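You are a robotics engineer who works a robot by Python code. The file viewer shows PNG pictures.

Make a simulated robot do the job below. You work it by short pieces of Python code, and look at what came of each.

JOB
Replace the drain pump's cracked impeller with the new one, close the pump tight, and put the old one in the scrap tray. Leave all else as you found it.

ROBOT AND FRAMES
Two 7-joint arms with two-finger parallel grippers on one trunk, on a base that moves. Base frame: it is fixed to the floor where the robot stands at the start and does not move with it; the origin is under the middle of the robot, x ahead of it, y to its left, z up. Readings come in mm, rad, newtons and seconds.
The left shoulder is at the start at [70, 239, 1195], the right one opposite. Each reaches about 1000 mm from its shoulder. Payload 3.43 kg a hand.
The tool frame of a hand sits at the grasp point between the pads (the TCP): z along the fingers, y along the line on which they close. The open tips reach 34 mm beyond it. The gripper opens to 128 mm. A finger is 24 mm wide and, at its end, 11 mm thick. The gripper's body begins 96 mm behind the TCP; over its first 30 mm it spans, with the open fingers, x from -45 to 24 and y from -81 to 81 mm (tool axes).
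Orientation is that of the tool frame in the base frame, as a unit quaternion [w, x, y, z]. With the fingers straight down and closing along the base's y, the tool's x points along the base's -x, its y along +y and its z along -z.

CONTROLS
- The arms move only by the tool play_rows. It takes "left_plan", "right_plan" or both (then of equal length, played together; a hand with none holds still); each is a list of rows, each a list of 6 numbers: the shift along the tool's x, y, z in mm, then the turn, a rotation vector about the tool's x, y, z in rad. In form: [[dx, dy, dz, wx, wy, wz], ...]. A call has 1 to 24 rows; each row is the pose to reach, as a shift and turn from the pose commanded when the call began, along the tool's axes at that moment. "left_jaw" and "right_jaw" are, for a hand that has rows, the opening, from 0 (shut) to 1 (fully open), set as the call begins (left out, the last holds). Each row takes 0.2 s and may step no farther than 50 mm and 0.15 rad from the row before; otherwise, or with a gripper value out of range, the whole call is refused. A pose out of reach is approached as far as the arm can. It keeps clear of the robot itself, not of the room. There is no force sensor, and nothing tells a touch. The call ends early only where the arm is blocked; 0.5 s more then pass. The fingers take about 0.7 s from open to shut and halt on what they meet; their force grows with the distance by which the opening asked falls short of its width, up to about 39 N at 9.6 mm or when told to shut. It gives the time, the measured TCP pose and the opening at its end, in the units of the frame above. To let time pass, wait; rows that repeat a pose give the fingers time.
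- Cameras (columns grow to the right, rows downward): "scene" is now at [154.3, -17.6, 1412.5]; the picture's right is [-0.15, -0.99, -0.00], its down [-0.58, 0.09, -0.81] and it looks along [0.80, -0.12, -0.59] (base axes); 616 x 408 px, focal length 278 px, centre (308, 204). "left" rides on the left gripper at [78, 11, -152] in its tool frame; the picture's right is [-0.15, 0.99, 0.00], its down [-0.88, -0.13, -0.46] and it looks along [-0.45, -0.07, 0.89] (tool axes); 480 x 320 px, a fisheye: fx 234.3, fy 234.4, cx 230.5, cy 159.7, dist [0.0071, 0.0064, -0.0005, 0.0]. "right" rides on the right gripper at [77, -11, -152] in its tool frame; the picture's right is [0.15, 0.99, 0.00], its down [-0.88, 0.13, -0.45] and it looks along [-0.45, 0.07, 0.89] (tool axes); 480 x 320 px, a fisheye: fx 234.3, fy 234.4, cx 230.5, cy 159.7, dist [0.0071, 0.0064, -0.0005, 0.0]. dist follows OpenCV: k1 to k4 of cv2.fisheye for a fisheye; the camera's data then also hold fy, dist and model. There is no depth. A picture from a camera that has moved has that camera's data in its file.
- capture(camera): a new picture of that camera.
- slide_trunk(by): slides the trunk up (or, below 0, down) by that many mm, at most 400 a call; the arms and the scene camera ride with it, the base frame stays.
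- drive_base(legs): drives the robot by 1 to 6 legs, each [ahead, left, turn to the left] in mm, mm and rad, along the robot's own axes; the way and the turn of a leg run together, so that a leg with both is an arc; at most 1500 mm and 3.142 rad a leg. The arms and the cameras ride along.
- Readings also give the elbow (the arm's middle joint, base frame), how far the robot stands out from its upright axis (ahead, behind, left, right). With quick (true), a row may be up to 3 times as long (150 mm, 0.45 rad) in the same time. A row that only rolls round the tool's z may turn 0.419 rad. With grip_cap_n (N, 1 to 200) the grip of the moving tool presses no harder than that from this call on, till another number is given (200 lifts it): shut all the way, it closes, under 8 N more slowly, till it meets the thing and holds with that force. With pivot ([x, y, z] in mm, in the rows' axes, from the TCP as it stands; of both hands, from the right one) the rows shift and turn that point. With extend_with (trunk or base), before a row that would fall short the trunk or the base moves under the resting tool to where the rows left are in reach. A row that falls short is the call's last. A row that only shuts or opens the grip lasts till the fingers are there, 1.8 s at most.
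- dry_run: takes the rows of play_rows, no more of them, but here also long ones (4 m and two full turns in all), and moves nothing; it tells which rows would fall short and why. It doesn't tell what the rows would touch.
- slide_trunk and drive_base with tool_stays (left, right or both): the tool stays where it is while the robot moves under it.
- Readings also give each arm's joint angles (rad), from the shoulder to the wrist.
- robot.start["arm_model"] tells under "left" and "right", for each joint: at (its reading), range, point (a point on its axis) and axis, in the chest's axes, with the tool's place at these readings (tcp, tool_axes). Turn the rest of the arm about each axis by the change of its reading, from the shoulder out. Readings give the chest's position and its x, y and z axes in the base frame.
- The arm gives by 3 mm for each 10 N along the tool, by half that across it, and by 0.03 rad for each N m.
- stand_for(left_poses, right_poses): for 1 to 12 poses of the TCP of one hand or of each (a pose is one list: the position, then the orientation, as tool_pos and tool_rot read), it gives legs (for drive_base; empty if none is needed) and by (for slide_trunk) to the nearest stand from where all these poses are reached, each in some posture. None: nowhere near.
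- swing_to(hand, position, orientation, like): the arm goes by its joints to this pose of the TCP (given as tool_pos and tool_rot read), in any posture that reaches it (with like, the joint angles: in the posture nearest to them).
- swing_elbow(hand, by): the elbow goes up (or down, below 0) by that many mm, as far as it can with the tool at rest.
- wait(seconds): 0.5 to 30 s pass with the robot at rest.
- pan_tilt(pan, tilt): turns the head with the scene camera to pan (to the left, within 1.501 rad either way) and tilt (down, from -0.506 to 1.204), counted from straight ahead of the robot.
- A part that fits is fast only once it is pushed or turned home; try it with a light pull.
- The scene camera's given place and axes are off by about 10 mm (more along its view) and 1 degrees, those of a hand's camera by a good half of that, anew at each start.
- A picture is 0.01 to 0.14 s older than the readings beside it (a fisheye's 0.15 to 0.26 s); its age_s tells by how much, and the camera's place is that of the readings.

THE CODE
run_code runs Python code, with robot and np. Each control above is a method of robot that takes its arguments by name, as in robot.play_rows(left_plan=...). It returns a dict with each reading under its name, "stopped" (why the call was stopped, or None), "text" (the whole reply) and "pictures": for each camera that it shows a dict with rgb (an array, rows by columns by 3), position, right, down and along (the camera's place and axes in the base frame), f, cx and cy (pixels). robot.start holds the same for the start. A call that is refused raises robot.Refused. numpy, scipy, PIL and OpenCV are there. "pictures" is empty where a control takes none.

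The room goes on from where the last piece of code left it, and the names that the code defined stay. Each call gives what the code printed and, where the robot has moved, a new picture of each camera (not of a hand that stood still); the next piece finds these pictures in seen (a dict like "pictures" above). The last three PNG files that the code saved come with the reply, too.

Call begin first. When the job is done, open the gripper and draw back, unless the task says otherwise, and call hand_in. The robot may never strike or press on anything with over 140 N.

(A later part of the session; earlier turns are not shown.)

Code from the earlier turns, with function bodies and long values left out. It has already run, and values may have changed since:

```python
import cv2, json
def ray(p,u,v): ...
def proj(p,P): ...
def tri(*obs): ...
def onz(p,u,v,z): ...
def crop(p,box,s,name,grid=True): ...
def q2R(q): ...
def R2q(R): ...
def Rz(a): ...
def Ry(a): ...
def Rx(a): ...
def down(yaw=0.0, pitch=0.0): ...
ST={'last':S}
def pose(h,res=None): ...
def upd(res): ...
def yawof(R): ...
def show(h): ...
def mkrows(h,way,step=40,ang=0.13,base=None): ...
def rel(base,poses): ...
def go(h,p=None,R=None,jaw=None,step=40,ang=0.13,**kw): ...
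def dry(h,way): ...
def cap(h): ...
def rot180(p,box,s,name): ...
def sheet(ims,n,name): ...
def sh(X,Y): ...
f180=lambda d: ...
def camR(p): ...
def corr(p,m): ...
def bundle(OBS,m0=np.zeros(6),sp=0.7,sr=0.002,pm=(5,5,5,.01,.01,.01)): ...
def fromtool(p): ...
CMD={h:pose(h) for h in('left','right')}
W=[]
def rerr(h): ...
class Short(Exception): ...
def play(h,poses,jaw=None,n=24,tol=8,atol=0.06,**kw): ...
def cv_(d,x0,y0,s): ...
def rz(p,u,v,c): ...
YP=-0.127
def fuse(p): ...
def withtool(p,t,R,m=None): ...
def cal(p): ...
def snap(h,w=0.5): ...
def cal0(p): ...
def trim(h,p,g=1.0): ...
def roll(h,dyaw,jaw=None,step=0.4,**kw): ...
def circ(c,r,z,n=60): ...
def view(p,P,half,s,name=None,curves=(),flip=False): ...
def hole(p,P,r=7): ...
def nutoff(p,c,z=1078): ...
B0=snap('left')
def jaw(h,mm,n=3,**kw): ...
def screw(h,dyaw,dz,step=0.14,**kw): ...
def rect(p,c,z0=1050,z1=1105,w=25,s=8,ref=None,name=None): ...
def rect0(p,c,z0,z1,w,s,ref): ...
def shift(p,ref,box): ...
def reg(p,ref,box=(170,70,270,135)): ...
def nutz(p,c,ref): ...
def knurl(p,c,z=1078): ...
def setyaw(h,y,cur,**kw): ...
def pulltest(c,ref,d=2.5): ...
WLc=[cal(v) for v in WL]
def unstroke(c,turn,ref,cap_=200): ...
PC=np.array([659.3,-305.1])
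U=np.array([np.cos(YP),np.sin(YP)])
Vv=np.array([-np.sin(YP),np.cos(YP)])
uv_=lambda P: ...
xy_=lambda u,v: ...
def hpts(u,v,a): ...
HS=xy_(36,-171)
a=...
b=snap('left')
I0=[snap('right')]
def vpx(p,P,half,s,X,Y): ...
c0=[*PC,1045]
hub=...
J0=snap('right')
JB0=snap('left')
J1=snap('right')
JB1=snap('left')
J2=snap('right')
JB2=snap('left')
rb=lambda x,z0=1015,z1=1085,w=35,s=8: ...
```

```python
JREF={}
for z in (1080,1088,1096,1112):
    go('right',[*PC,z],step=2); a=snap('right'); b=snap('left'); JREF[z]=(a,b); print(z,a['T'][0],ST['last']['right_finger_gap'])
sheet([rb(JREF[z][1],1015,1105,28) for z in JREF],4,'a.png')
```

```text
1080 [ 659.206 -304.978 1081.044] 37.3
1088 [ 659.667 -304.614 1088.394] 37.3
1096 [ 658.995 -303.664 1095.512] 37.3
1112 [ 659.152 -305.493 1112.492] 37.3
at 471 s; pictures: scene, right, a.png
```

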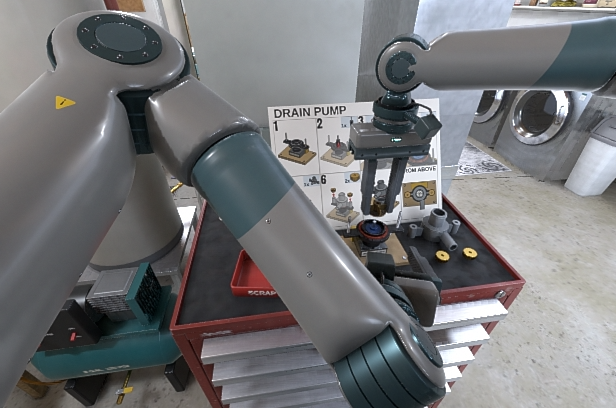

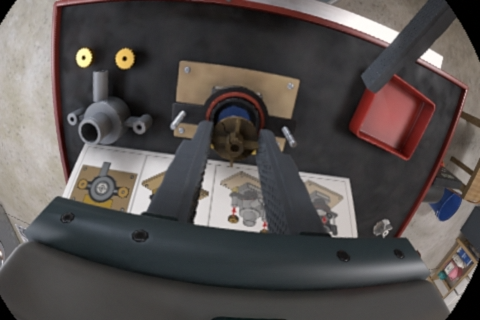

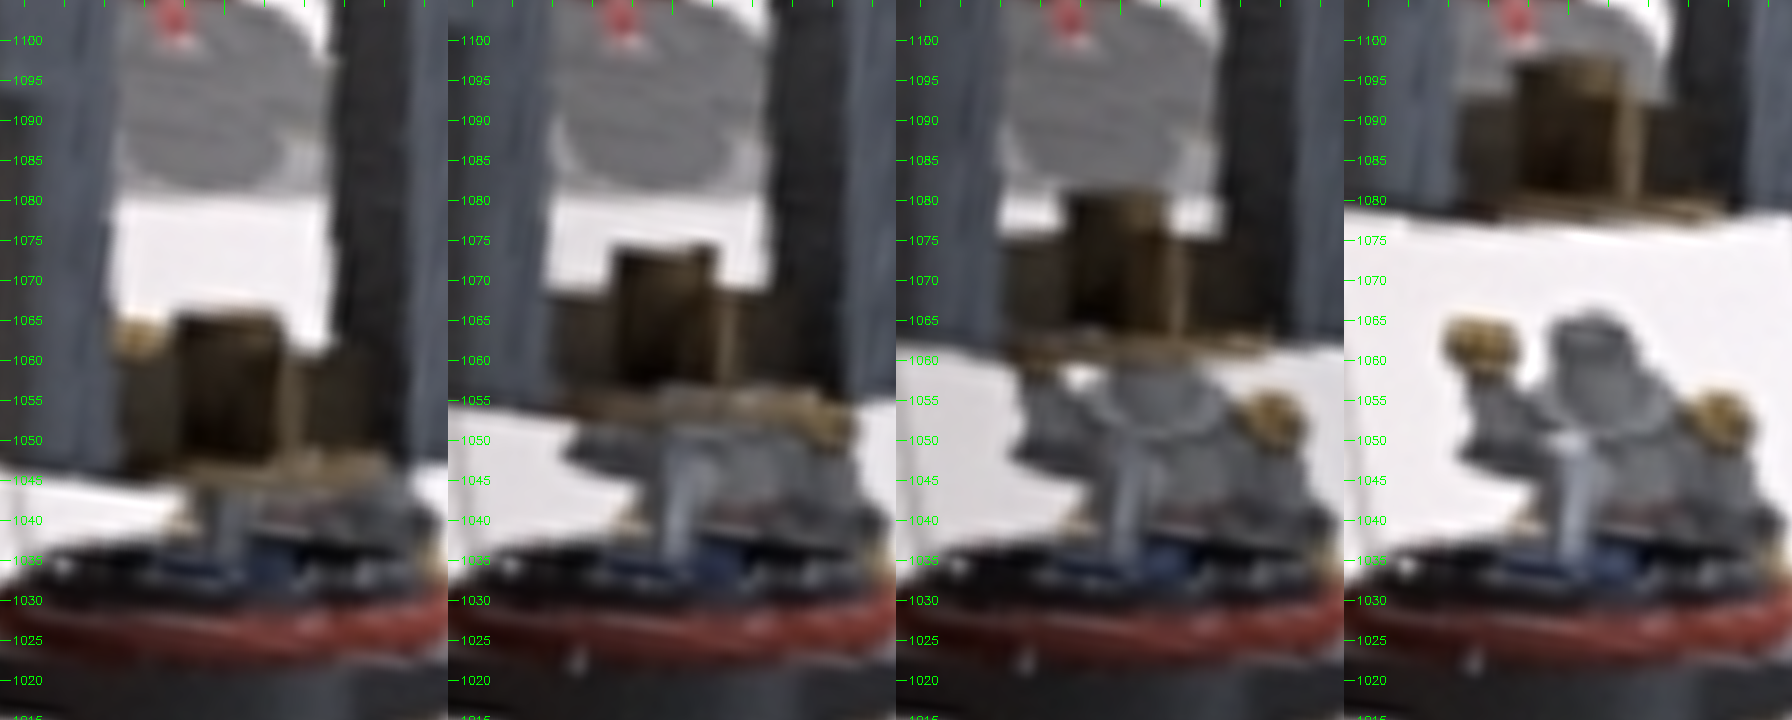

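```python
LOBS=(CMD['left'][0].copy(),CMD['left'][1].copy()); print(ST['last']['left_joint angles'])
a=JREF[1112][0]
TC=[tri((WLc[4],*p),(a,*q)) for p,q in [((287,81),(390,74)),((358,67),(436,104)),((365,122),(410,160)),((300,141),(350,126))]]
print(TC); TRAY=np.mean([t[0] for t in TC],0); print(TRAY)
go('right',[*PC,1140],step=10)
go('left',[548,-240,1170],step=25); go('left',[560,-100,1220],down(-0.3,0.4)); go('left',[720,190,1220],down(-0.127)); show('left'); print(ST['last']['left_elbow'])
dry('right',[([*TRAY[:2],1140],down(YP)),([*TRAY[:2],1005],down(YP))])
```

```text
[1.988, -0.197, -1.874, 2.349, -2.429, 1.778, -0.819]
[(array([ 587.565, -107.575,  990.545]), [6.6, 6.6]), (array([621.986,  -1.349, 993.517]), [1.8, 1.8]), (array([711.594, -31.31 , 997.366]), [1.7, 1.7]), (array([ 677.082, -144.358,  978.952]), [3.1, 3.1])]
[649.557 -71.148 990.095]
left t 478.1 pos [ 719.   191.9 1217.7] yaw -0.130 z [-0.002  0.    -1.   ] gap 127.9 err [-1.   1.9 -2.3] q [2.105, 0.819, -1.658, 1.679, -1.171, 1.829, -2.251]
[521.5, 451.2, 1357.2]
every row is in reach
at 478 s; pictures: scene, right, left
```

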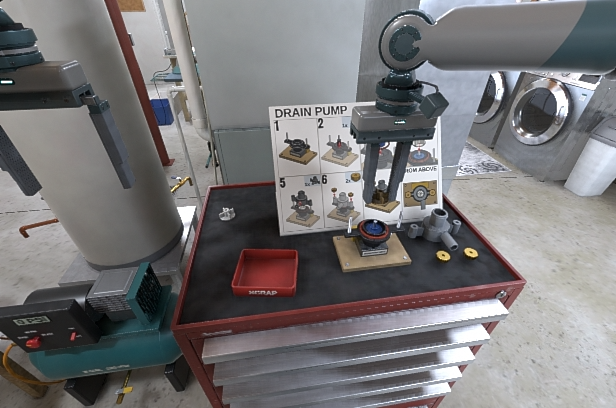

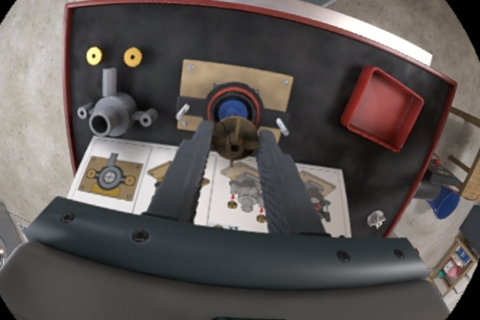

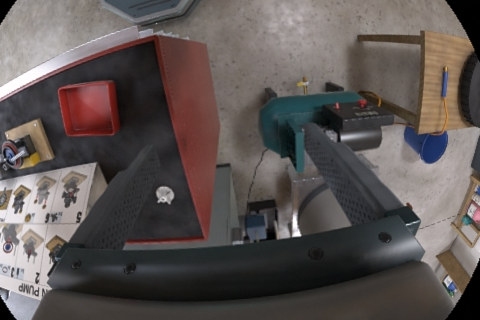

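```python
go('right',[650,-71,1140],down(-0.28),step=25); go('right',[650,-71,1050],step=15); a=snap('right'); show('right')
view(a,[650,-71,975],90,5,'a.png',[circ((650,-71),20,965),circ((650,-71),36,992)])
```

```text
right t 483.6 pos [ 650.1  -71.4 1050.4] yaw -0.281 z [-0.002  0.002 -1.   ] gap 37.3 err [ 0.1 -0.4  0.4] q [2.028, 0.194, -1.915, 1.765, 1.983, -1.26, 1.587]
at 484 s; pictures: scene, right, a.png
```

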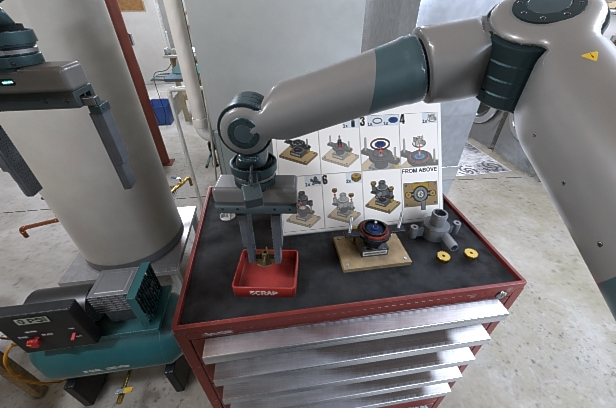

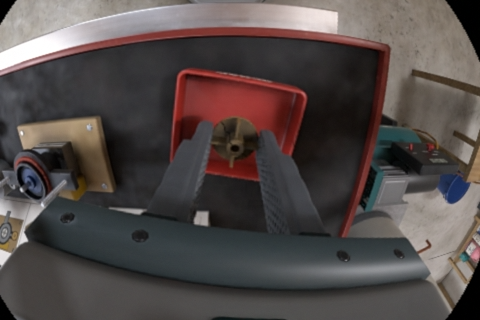

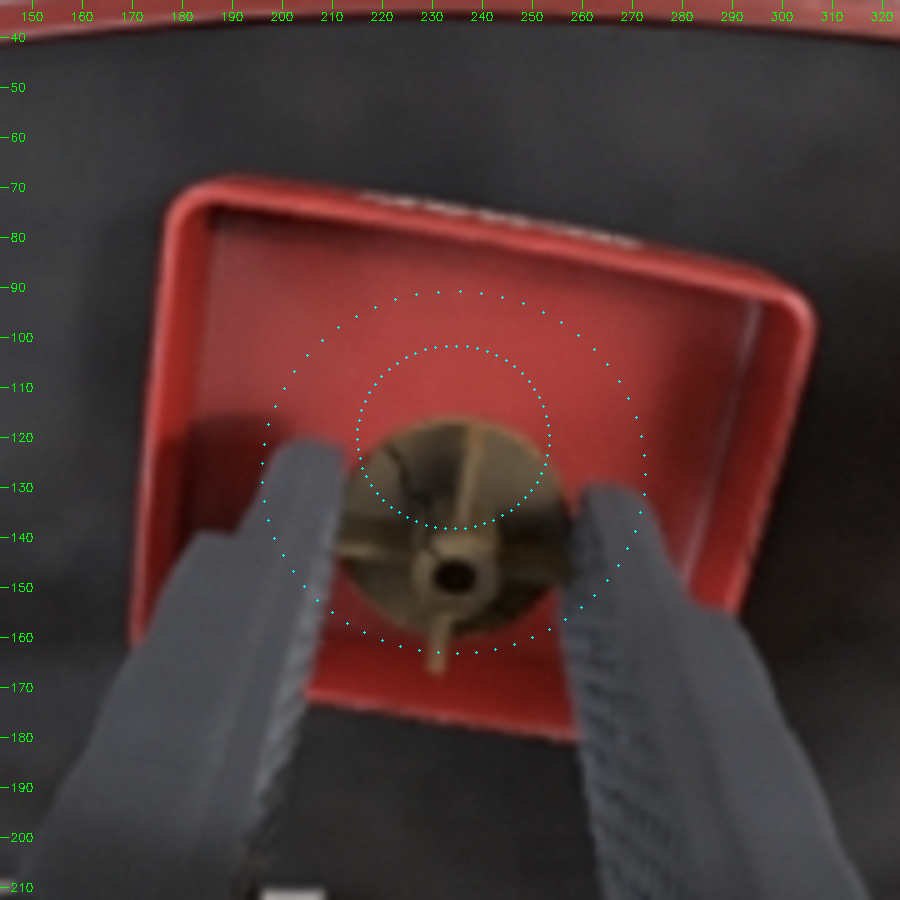

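```python
go('right',[650,-71,1008],step=10)
for z in (1003,1001,999,997.5):
    go('right',[650,-71,z],step=2); a=snap('right'); print(z,a['T'][0],ST['last']['right_finger_gap'])
    if a['T'][0][2]-z>1.4: break
jaw('right',50,5); go('right',[650,-71,1060],step=10); a=snap('right'); view(a,[650,-71,975],70,5,'a.png')
go('right',[650,-71,1140],step=25); go('right',[*xy_(-77,0),1140],down(YP),step=30); roll('right',np.pi,jaw=0.1); show('right')
go('right',[*xy_(-79,-11),1060],step=15); a=snap('right'); print(a['position'],uv_(a['position']))
view(a,[*PC,1045],40,10,'b.png')
```

```text
1003 [ 649.919  -70.564 1003.632] 37.3
1001 [ 649.974  -70.24  1000.865] 37.3
999 [648.904 -70.603 999.324] 37.3
997.5 [648.807 -70.481 998.824] 37.3
right t 498.9 pos [ 582.9 -296.  1141.1] yaw 3.021 z [-0.006 -0.004 -1.   ] gap 12.4 err [-0.02  -0.653  1.1  ] q [1.895, 0.768, -1.471, 2.039, 1.93, -1.752, -1.829]
[ 652.756 -304.649 1207.31 ] [-6.548 -0.381]
at 501 s; pictures: scene, right, a.png, b.png
```

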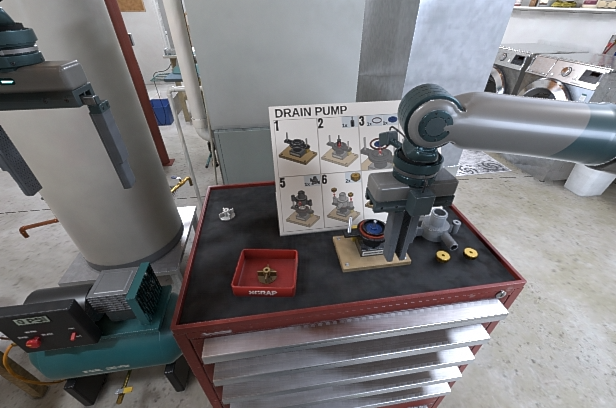

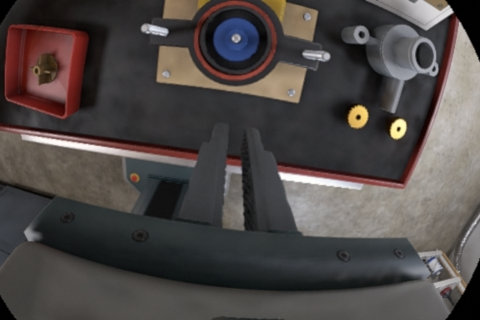

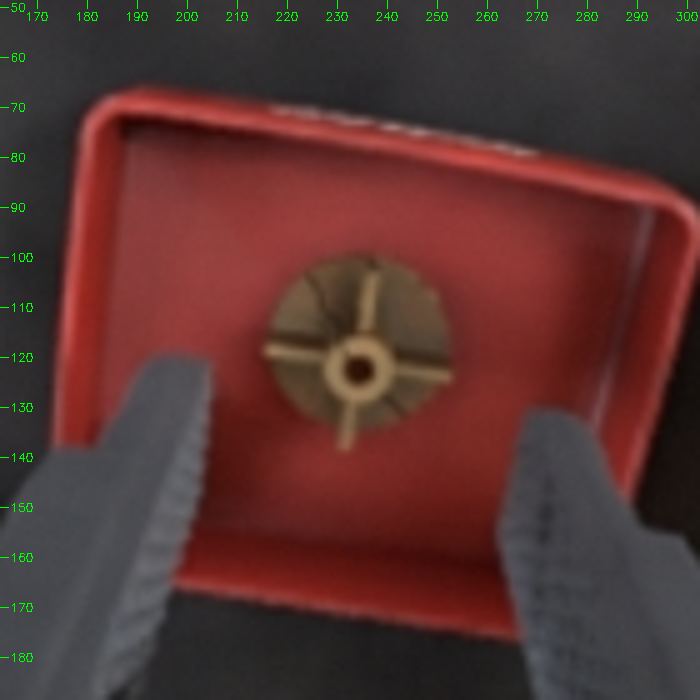

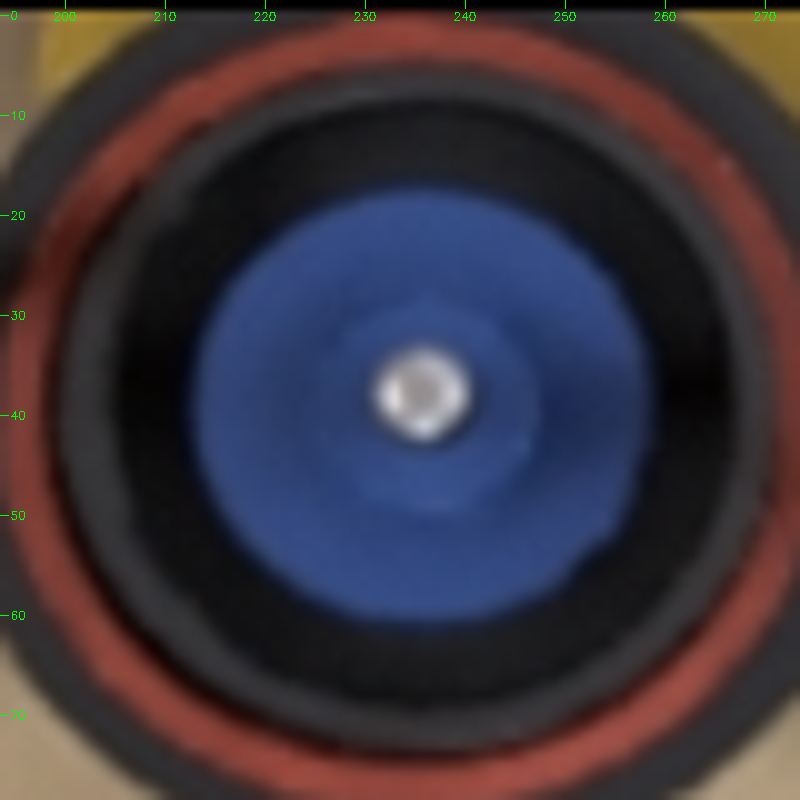

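```python
go('right',[*xy_(-74,-11),1012],step=10); a=snap('right'); print(a['position'],uv_(a['position']))
view(a,[*PC,1045],25,16,'b.png',[circ(PC,3,1049,16)]); SHV=a
go('right',[*xy_(-77,-11),1150],step=20); roll('right',-np.pi); go('right',[540,-520,1200],step=35)
Wc=[cal(w) for w in W]
org=[(189,93),(195,93),(176,88)]
wp=lambda i,X,Y:(org[i][0]+(X-640*i)/8-.5,org[i][1]+Y/8-.5)
hubn=tri((Wc[0],*wp(0,421,388)),(Wc[1],*wp(1,1031,345)),(Wc[2],*wp(2,1599,454)));print(hubn)
for i,pts in enumerate([[(328,265),(508,482),(546,287),(303,458)],[(880,298),(1176,362),(1068,192),(990,468)],[(1490,342),(1710,533),(1703,340),(1502,538)]]):
    Q=[onz(Wc[i],*wp(i,*q),977.5) for q in pts]
    print(np.mean(Q,0),np.linalg.norm(Q[0]-Q[1]),np.arctan2(*(Q[0]-Q[1])[1::-1])%(np.pi/2),np.arctan2(*(Q[2]-Q[3])[1::-1])%(np.pi/2))
```

```text
[ 656.51  -303.543 1160.556] [-2.965  1.192]
(array([880.054,   1.256, 982.988]), [0.9, 0.5, 0.4])
[880.874   2.307 977.5  ] 38.19334883712747 0.3995067777678698 0.38734877548606605
[880.262   0.522 977.5  ] 38.682390223668605 0.41672112095947567 0.40213133218704145
[880.031   1.207 977.5  ] 38.690149762592824 0.40306979589166847 0.40370056748042193
at 510 s; pictures: scene, right, b.png
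```

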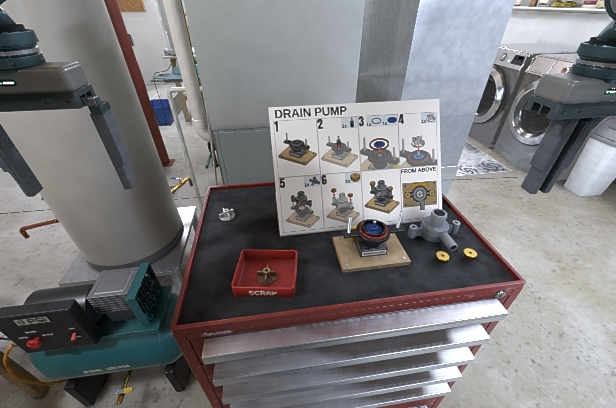

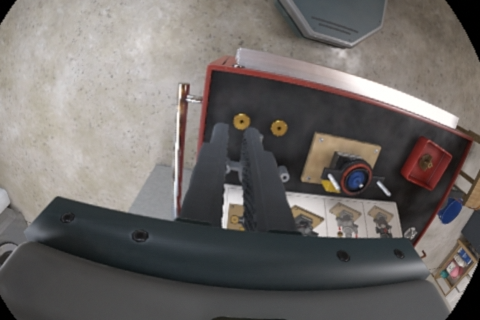

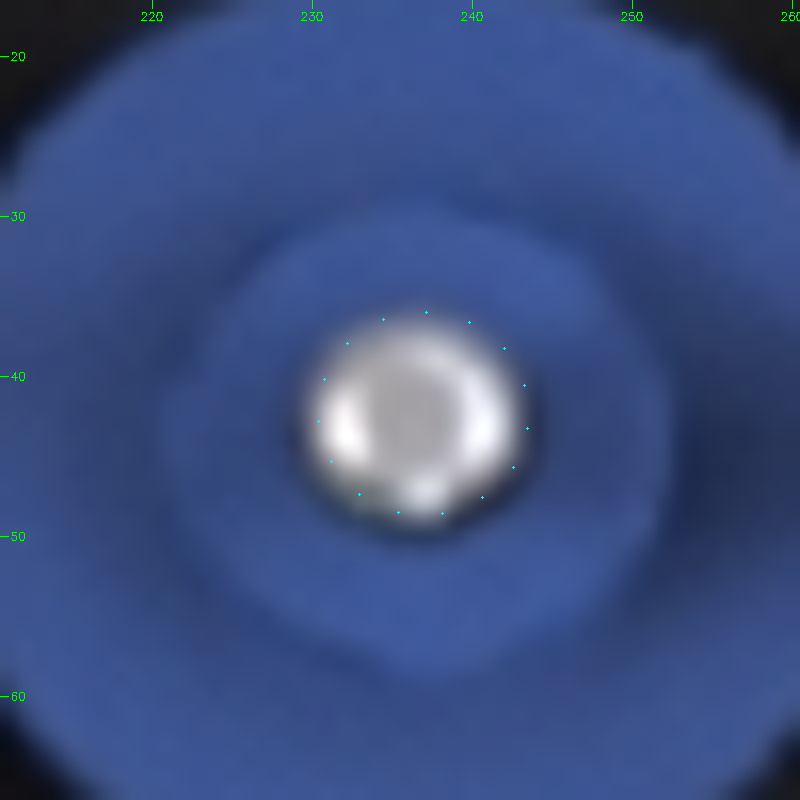

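```python
NI=np.array([880.2,1.3])
go('left',[860,10,1150],down(0.403),jaw=54/128); go('left',[*NI,1050],step=20); a=snap('left'); trim('left',a); print(a['T'][0])
go('left',[*NI,1025],step=8); a=snap('left'); print(a['T'][0],nutoff(a,NI,983)); show('left')
view(a,[*NI,975],45,9,'a.png',[circ(NI,19.3,964),circ(NI,3,983,12)])
```

```text
[ 879.853    1.933 1049.08 ]
[ 880.08     1.687 1025.219] (array([880.527,   1.301, 983.   ]), array([ 0.524, -0.465]), (np.float64(228.2823223206966), np.float64(142.17468407681756)))
left t 516.4 pos [ 880.3    1.2 1025.3] yaw 0.403 z [-0.002  0.002 -1.   ] gap 54.1 err [ 0.1 -0.1  0.3] q [1.765, 0.293, -1.796, 1.059, -1.328, 1.517, -1.876]
at 516 s; pictures: scene, left, a.png
```

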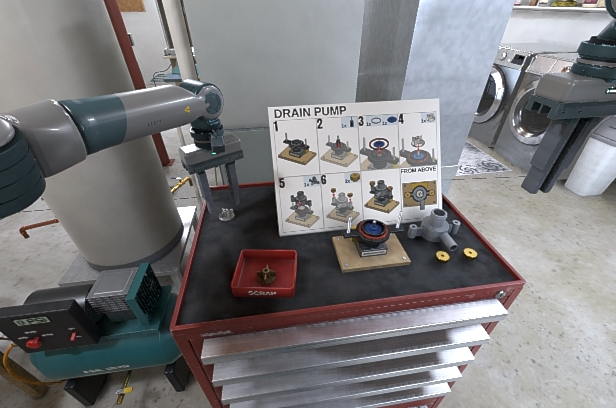

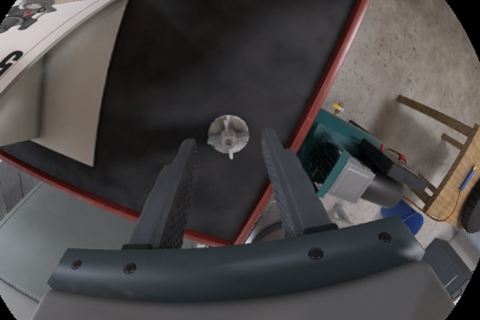

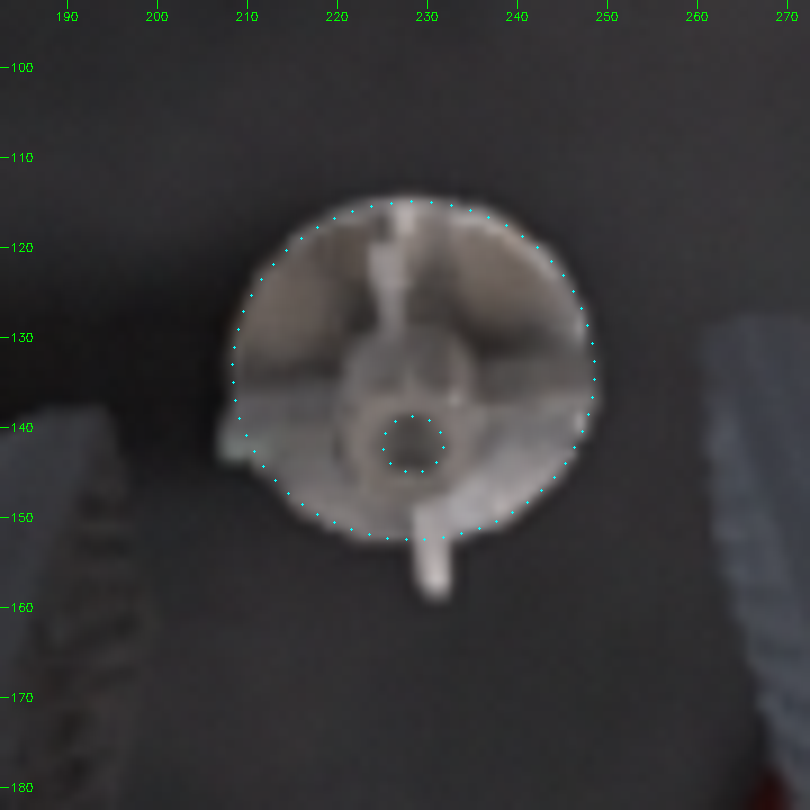

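```python
go('left',[*NI,998],step=5); print('gap',jaw('left',0,9,grip_cap_n=18)); a1=snap('left'); print(a1['T'][0])
go('left',[*NI,1012],step=3); a2=snap('left'); print(ST['last']['left_finger_gap'])
ok=ST['last']['left_finger_gap']>35
if ok:
    HO=xy_(-88,20); print(HO)
    go('left',[*NI,1090],step=15); go('left',[700,-20,1090],down(YP),step=25); go('left',[*xy_(-88,150),1090],step=25); go('left',[*HO,1090],step=25); go('left',[*HO,1012],step=12); a3=snap('left'); show('left'); print(a3['T'][0])
    sheet([view(x,x['T'][0]-[0,0,20],45,6) for x in (a1,a2,a3)],3,'a.png')
```

```text
gap 37.4
[881.095   0.331 999.559]
37.4
[ 574.542 -274.115]
left t 533.6 pos [ 574.2 -273.5 1012.8] yaw -0.128 z [ 0.     0.002 -1.   ] gap 37.4 err [-0.342  0.615  0.8  ] q [1.845, -0.126, -1.742, 1.574, -1.3, 1.37, -1.496]
[ 573.907 -273.886 1012.556]
at 534 s; pictures: scene, left, a.png
```

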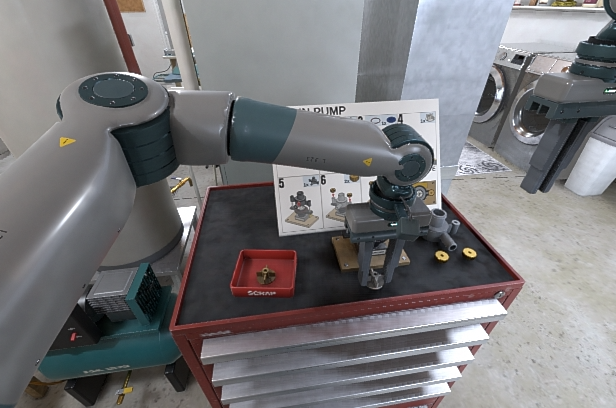

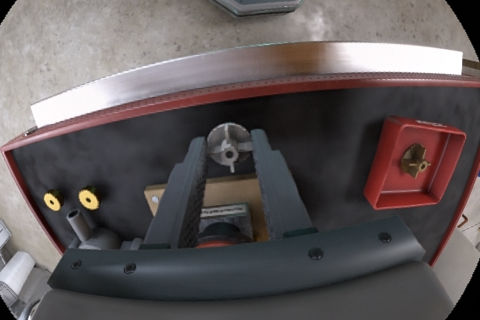

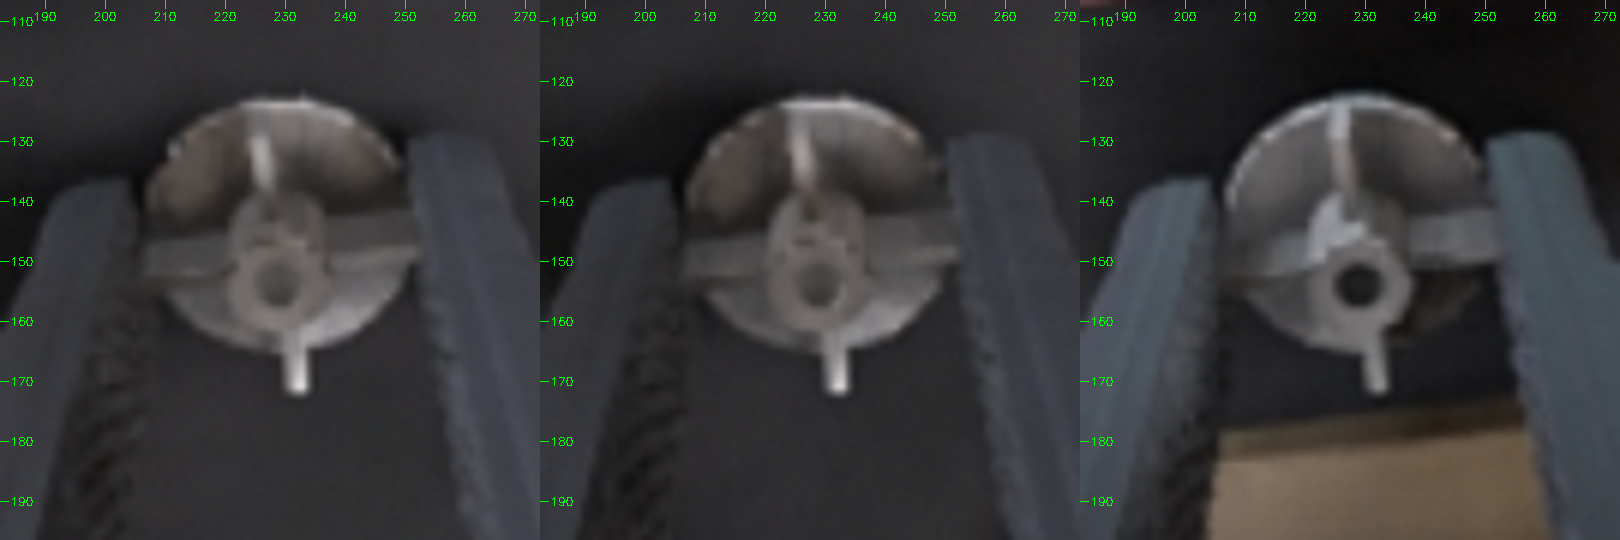

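```python
go('left',[*HO,1001],step=4); go('left',[*HO,997.2],step=1.5); a=snap('left'); print(a['T'][0])
jaw('left',54,5); go('left',[*HO,1040],step=10); a=snap('left'); print(nutoff(a,HO,983))
go('left',[*HO,1180],step=30); go('left',[560,-20,1200],down(-0.3),jaw=1.0)
go('right',[*HO,1150],down(YP),jaw=52/128); go('right',[*HO,1025],step=18); a=snap('right'); print(a['T'][0],nutoff(a,HO,983)); show('right')
view(a,[*HO,975],45,9,'a.png',[circ(HO,19.3,964),circ(HO,3,983,12),np.array([[*(HO+t*d),977.5] for d in (U,Vv) for t in np.linspace(-19,19,9)])])
```

```text
[ 573.653 -272.828  998.922]
(array([ 572.618, -273.344,  983.   ]), array([-1.334, -0.272]), (np.float64(228.29483311180735), np.float64(134.29450311126624)))
[ 574.22  -275.457 1025.668] (array([ 572.49 , -274.231,  983.   ]), array([-1.573,  1.066]), (np.float64(235.60662687286973), np.float64(132.90726063748394)))
right t 547.4 pos [ 574.3 -275.3 1025.6] yaw -0.124 z [-0.004  0.004 -1.   ] gap 52.3 err [-0.242 -1.185  0.6  ] q [2.047, 0.709, -1.988, 2.169, 1.82, -1.295, 1.351]
at 547 s; pictures: scene, right, left, a.png
```

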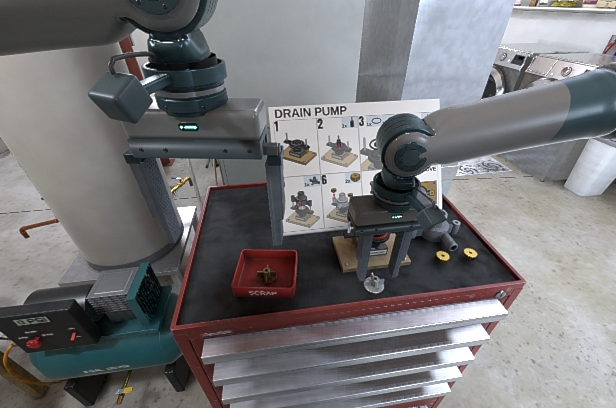

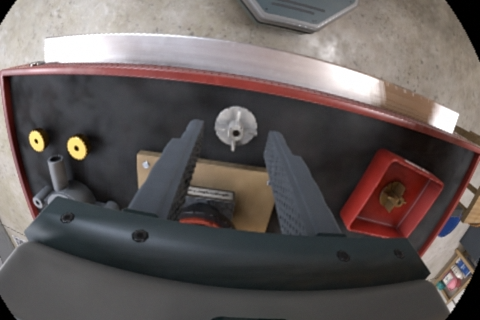

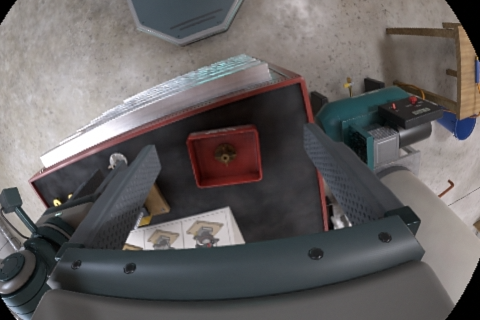

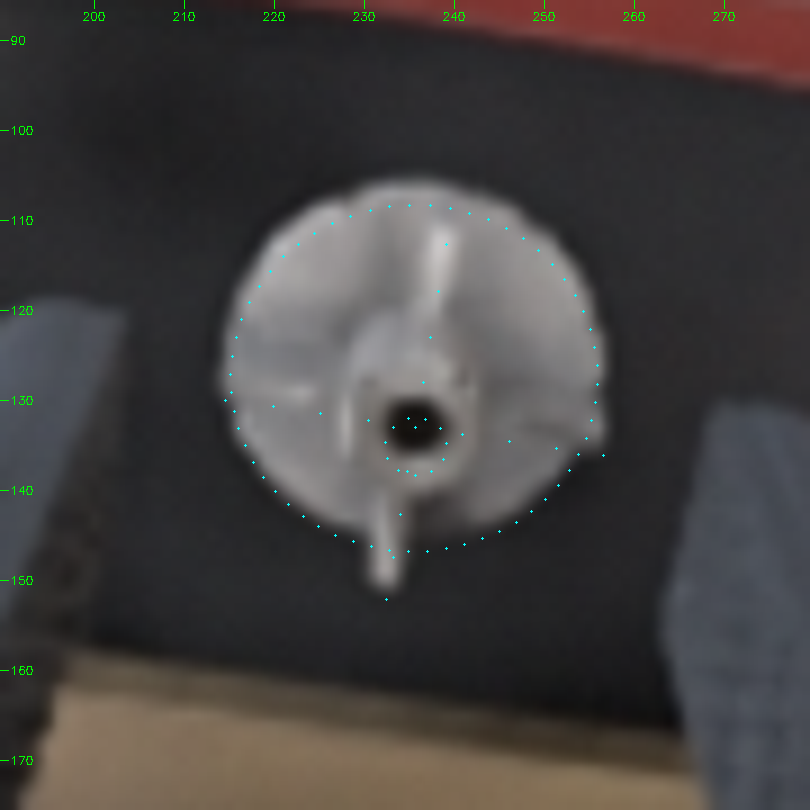

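```python
HO2=HO+[-1.6,1.0]
go('right',[*HO2,1008],step=6); go('right',[*HO2,997.5],step=4); a=snap('right'); print(a['T'][0],nutoff(a,HO2,983))
print('gap',jaw('right',0,9,grip_cap_n=22)); K1=snap('right')
go('right',[*HO2,1012],step=3); print(ST['last']['right_finger_gap'])
go('right',[*HO2,1125],step=15); go('right',[*PC,1125],step=15); K2=snap('right'); print(ST['last']['right_finger_gap'],K2['T'][0])
for x in (JREF[1112][0],JREF[1096][0],K1,K2): print(np.array(hole(x,x['T'][0]-[0,0,15])))
go('left',[530,-150,1200],down(-0.45,0.6)); go('left',[535,-235,1150],down(-0.45,1.15)); go('left',LOBS[0],LOBS[1],step=20); show('left')
go('right',[*PC,1112],step=5); K3=snap('right'); KB3=snap('left'); print(K3['T'][0],shift(KB3,B0,(150,30,280,100)))
sheet([view(x,x['T'][0]-[0,0,30],45,7) for x in (JREF[1112][0],K3)]+[rb(x,1015,1105,45,7) for x in (JREF[1112][1],KB3)],2,'a.png')
```

```text
[ 571.866 -273.758  998.267] (array([ 572.683, -274.541,  983.   ]), array([ 0.847, -0.852]), (np.float64(233.17347870289095), np.float64(148.29628740180272)))
gap 37.4
37.4
37.4 [ 658.701 -305.586 1125.282]
[234.362 147.472]
[234.299 147.492]
[234.26  148.013]
[234.352 147.705]
left t 563.5 pos [ 548.3 -239.3 1086.2] yaw -0.443 z [ 0.82  -0.399 -0.41 ] gap 127.7 err [0.3 0.7 1.2] q [2.066, -0.222, -1.913, 2.346, -2.398, 1.712, -0.747]
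[ 658.533 -306.685 1111.523] [ 0.054 -1.449]
at 566 s; pictures: scene, right, left, a.png
```

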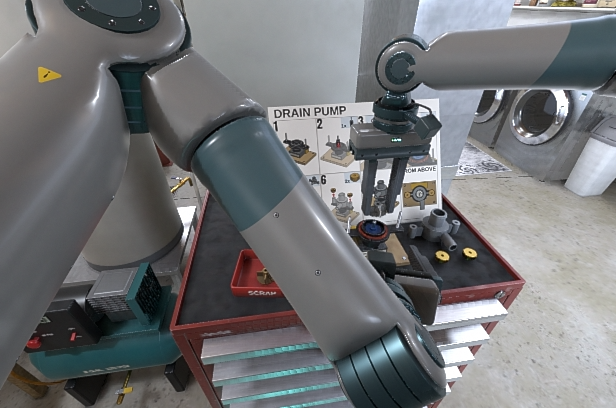

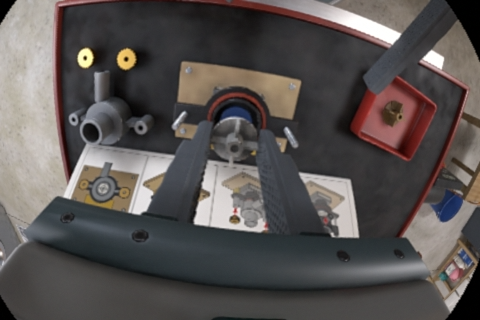

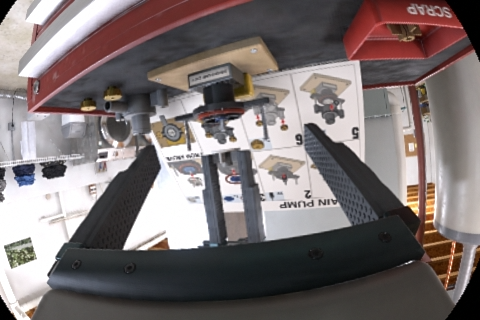

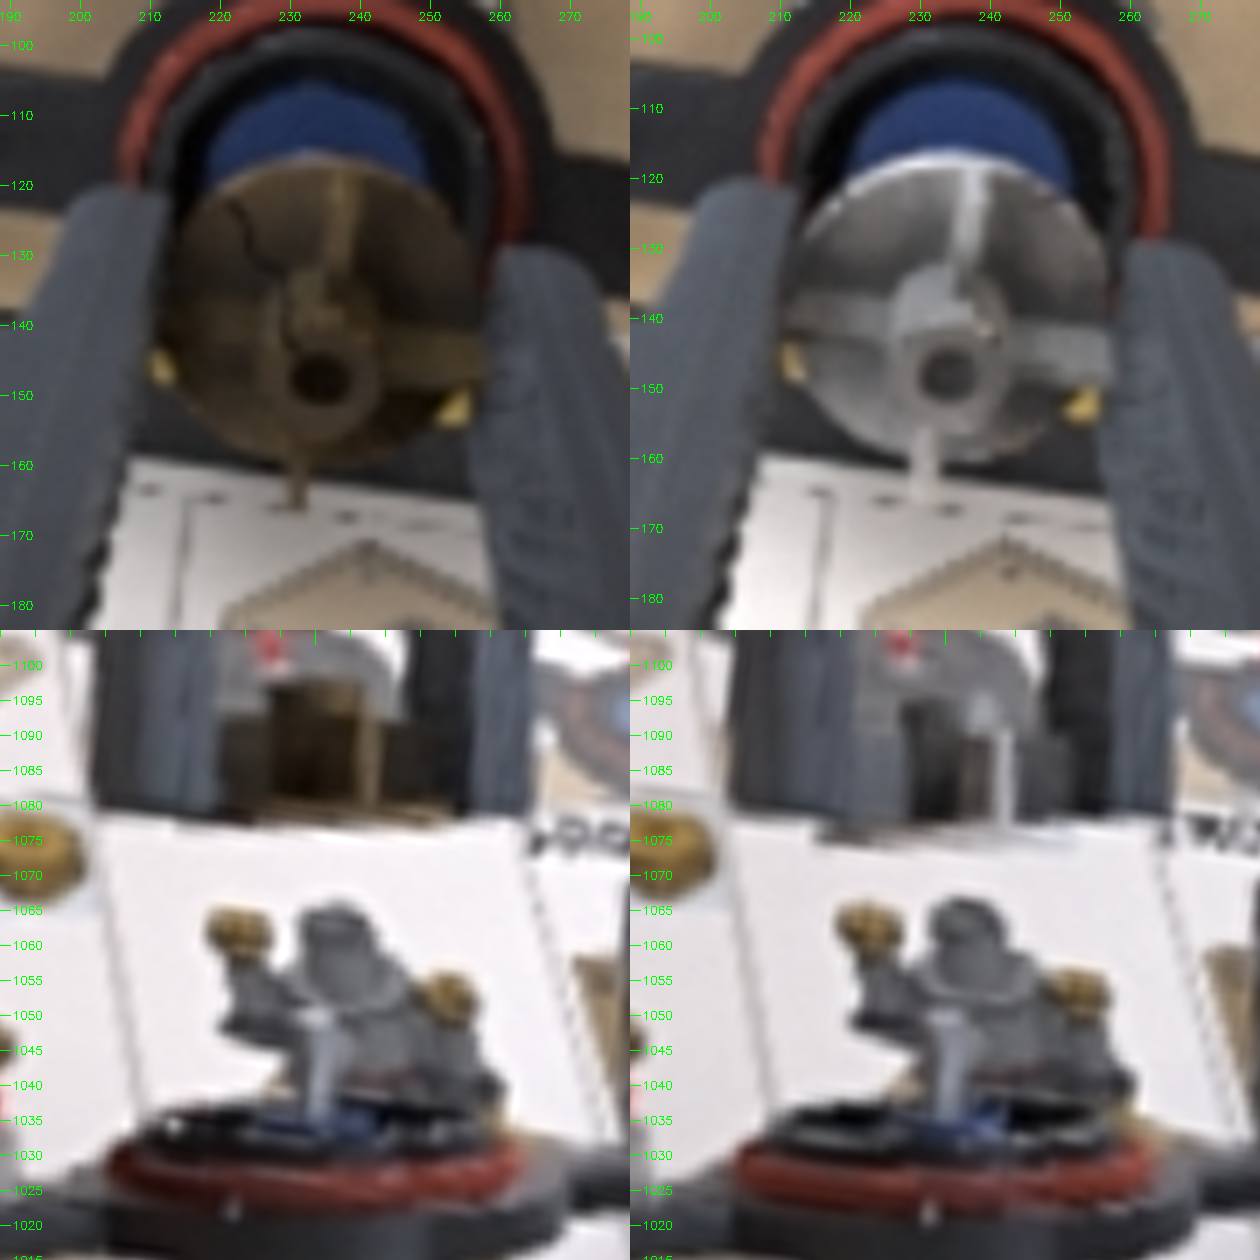

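```python
def ringc(p,c=None,z=1029.5,R0=27.3,arc=1.25):
    c=np.array(PC if c is None else c,float); y=yawof(p['T'][1])+np.pi
    img=p['rgb'].astype(np.float32); red=np.clip((img[...,0]-(img[...,1]+img[...,2])/2)/(img.sum(2)/3+25),0,None)
    for it in range(3):
        t=y+np.linspace(-arc,arc,41); rr=np.arange(22.5,32.5,0.1); d=np.c_[np.cos(t),np.sin(t)]
        Q=np.concatenate([c+rr[:,None,None]*d[None],np.full((len(rr),len(t),1),z)],-1)
        uv=proj(p,Q).astype(np.float32); w=cv2.remap(red,uv[...,0],uv[...,1],cv2.INTER_LINEAR)
        pk=w.max(0); ok=pk>0.6*np.median(pk); w=np.clip(w-0.5*pk,0,None); r=(w*rr[:,None]).sum(0)/(w.sum(0)+1e-9)
        s=np.linalg.lstsq(d[ok],r[ok]-R0,rcond=None)[0]; c=c+s
    s3=np.linalg.lstsq(np.c_[d[ok],np.ones(ok.sum())],r[ok],rcond=None)[0]
    return c,s3[2]
def impoff(p,uv,dz):
    c,R=ringc(p,arc=1.0); t,Rt=p['T']; Hh=onz(p,*uv,t[2]-dz); return Hh[:2]-c,R
for nm,x in [('J1',J1),('J2',J2)]+[(z,JREF[z][0]) for z in JREF]: print(nm,impoff(x,(234.33,147.48),15.3))
for x in I0: print('I0',ringc(x,arc=3.1),ringc(x,arc=1.0))
print('new',impoff(K3,(234.3,147.8),16.3))
go('right',[*PC,1095],step=4); K4=snap('right'); KB4=snap('left'); print(K4['T'][0],impoff(K4,(234.3,147.8),16.3),hole(K4,K4['T'][0]-[0,0,16]))
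sheet([view(x,x['T'][0]-[0,0,30],45,7) for x in (JREF[1096][0],K4)]+[rb(x,1015,1105,45,7) for x in (JREF[1096][1],KB4)],2,'a.png')
```

```text
J1 (array([ 0.953, -0.304]), np.float64(28.50000757224211))
J2 (array([1.119, 0.034]), np.float64(28.22044368690631))
1080 (array([ 0.673, -0.835]), np.float64(28.278482443245863))
1088 (array([1.471, 0.384]), np.float64(28.0298932517308))
1096 (array([1.523, 0.052]), np.float64(28.164887161903213))
1112 (array([ 0.819, -0.358]), np.float64(28.041240660339145))
I0 (array([ 659.187, -303.796]), np.float64(28.642701006100808)) (array([ 658.853, -305.46 ]), np.float64(28.507033027560283))
I0 (array([ 659.489, -304.32 ]), np.float64(28.519365666169552)) (array([ 657.949, -304.077]), np.float64(28.41442086551106))
I0 (array([ 658.611, -304.811]), np.float64(28.43133721633075)) (array([ 658.609, -303.491]), np.float64(27.395144739559505))
new (array([ 1.481, -1.779]), np.float64(28.002753169704437))
[ 657.518 -306.32  1095.016] (array([ 1.066, -1.22 ]), np.float64(28.32560917981105)) (np.float64(234.10650637585698), np.float64(147.97231888861793))
at 568 s; pictures: scene, right, a.png
```

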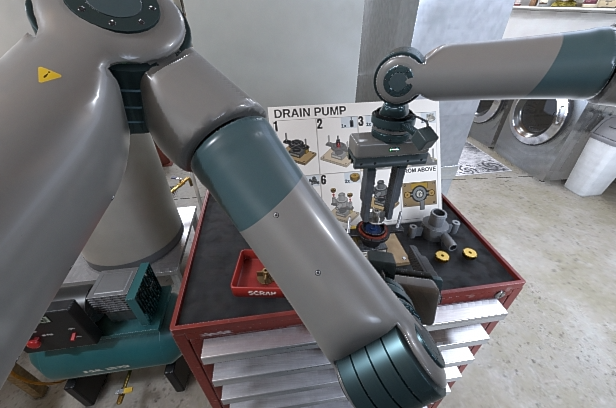

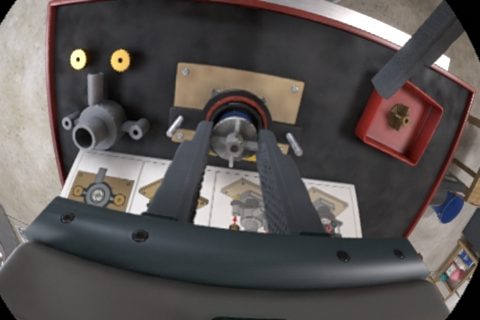

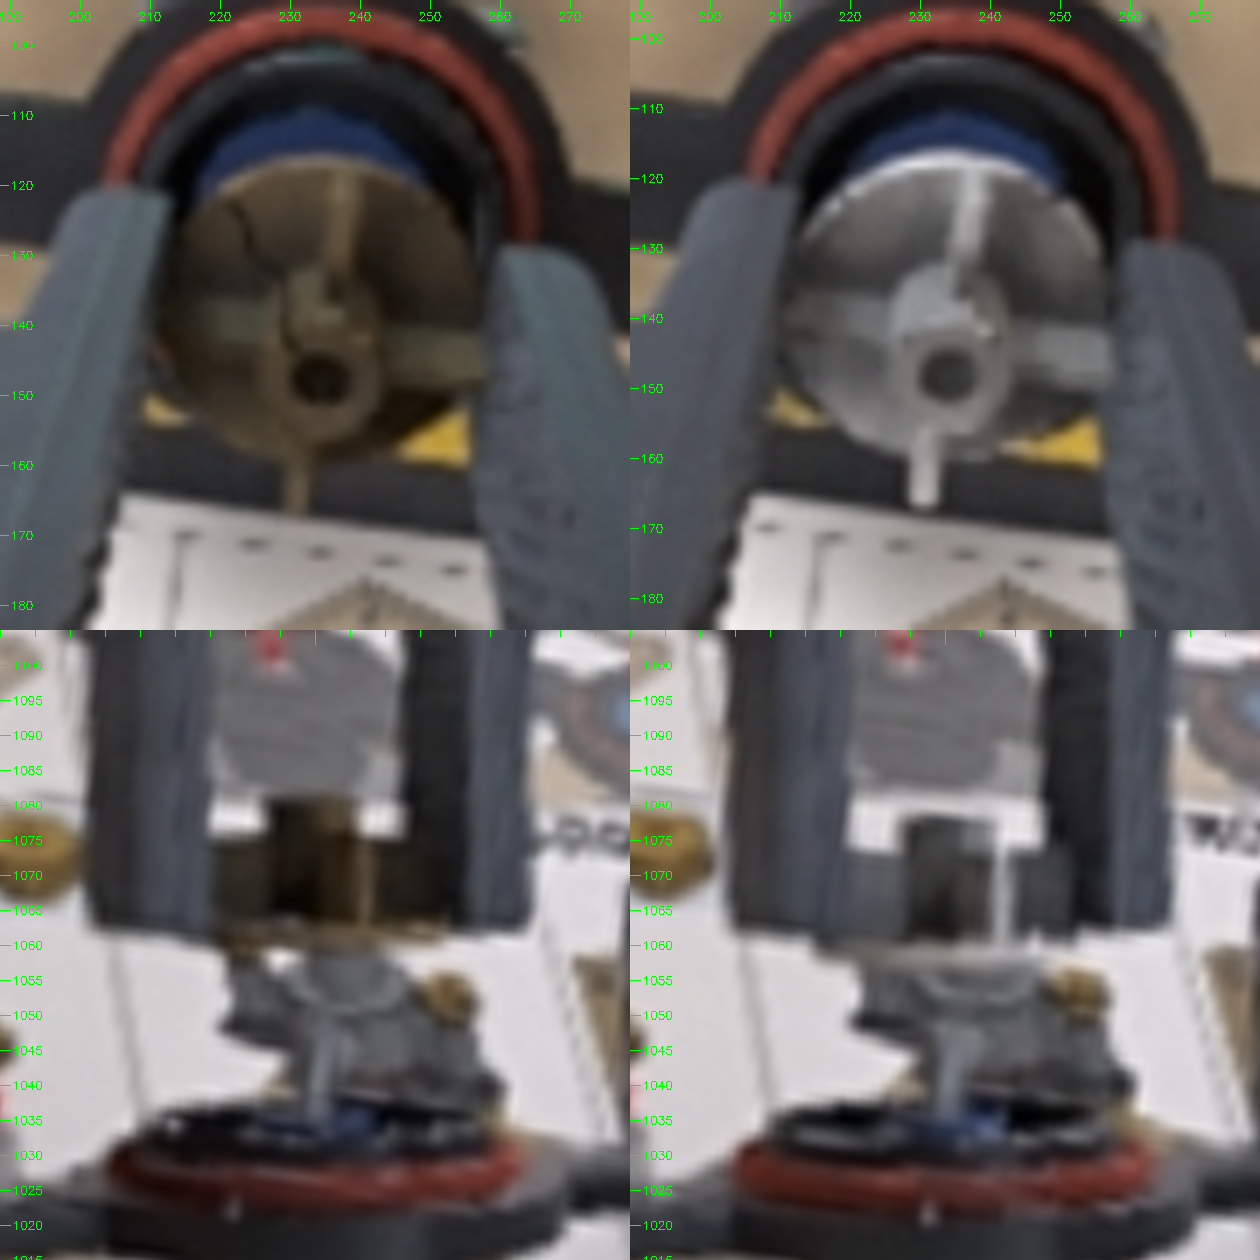

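```python
C2=PC+[-0.1,0.5]; KK=[]
for z in (1090,1087,1084,1080):
    go('right',[*C2,z],step=1); a=snap('right'); b=snap('left'); KK.append((a,b)); uv=hole(a,a['T'][0]-[0,0,16])
    print(z,a['T'][0],impoff(a,uv,17)[0],np.array(uv),ST['last']['right_finger_gap'])
    if a['T'][0][2]-z>2.0: break
sheet([rb(b,1015,1090,28) for a,b in KK],4,'a.png')
```

```text
1090 [ 658.796 -305.848 1089.104] [ 2.046 -0.616] [234.126 147.969] 37.4
1087 [ 658.741 -305.356 1087.928] [ 1.645 -0.378] [234.129 147.959] 37.4
1084 [ 658.671 -305.629 1083.741] [ 2.476 -0.314] [234.155 148.008] 37.4
1080 [ 657.713 -304.106 1078.887] [1.771 0.014] [234.092 148.068] 37.4
at 577 s; pictures: scene, right, a.png
```

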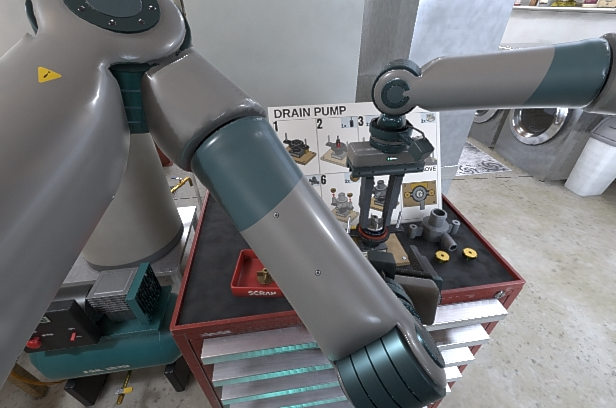

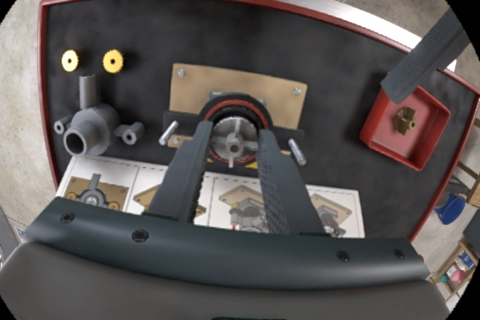

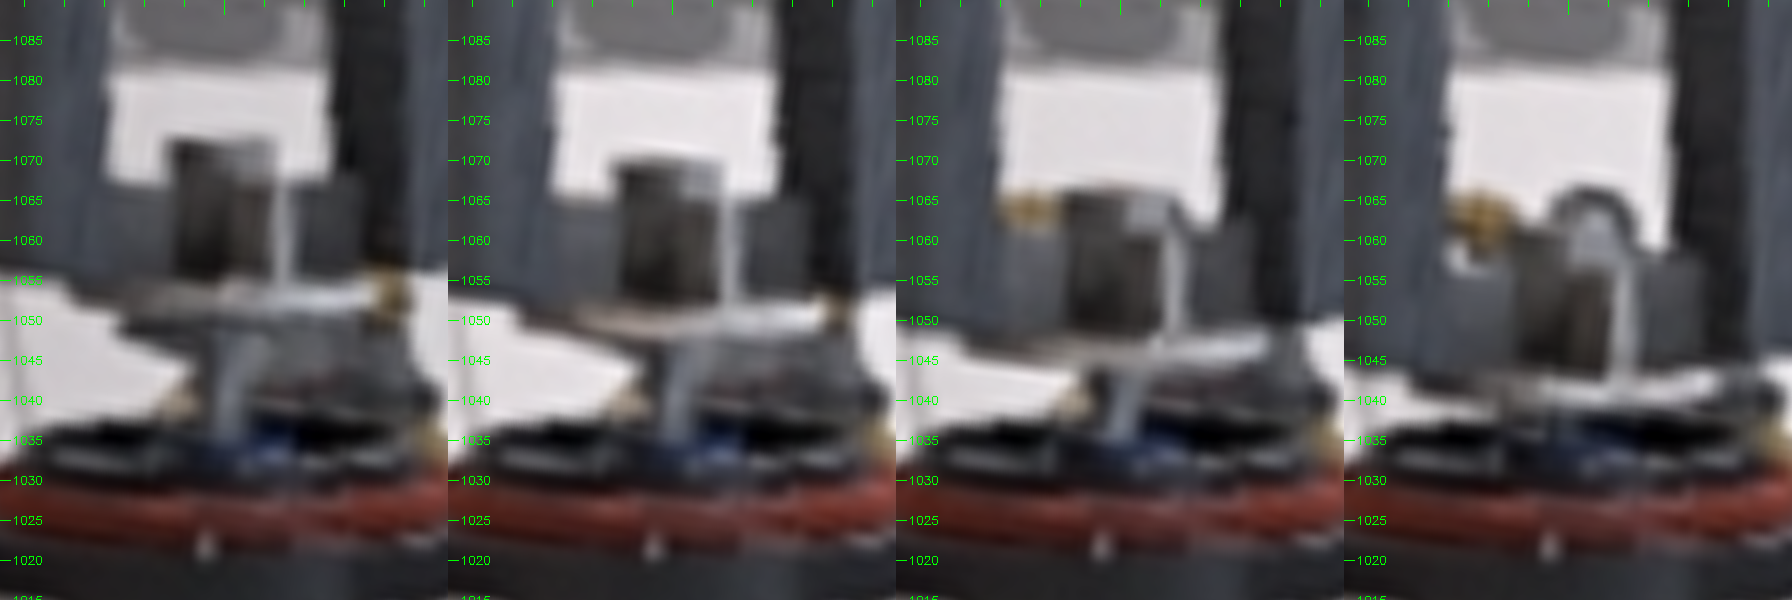

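```python
C2=PC+[-0.6,0.3]; KK=[]
for z in (1075,1072.5,1070.5,1068.5):
    go('right',[*C2,z],step=1); a=snap('right'); b=snap('left'); KK.append((a,b)); uv=hole(a,a['T'][0]-[0,0,16])
    print(z,a['T'][0],impoff(a,uv,17)[0],np.array(uv),ST['last']['right_finger_gap'])
sheet([rb(JB1,1015,1075,28)]+[rb(b,1015,1075,28) for a,b in KK],3,'a.png')
```

```text
1075 [ 657.929 -305.698 1075.446] [ 1.439 -0.558] [234.04  148.017] 37.4
1072.5 [ 657.193 -306.113 1073.955] [ 0.54  -0.718] [234.135 147.895] 37.4
1070.5 [ 657.291 -306.044 1073.952] [ 0.572 -0.761] [234.049 147.857] 37.4
1068.5 [ 657.387 -305.937 1073.901] [ 0.704 -0.537] [234.214 147.875] 37.4
at 584 s; pictures: scene, right, a.png
```

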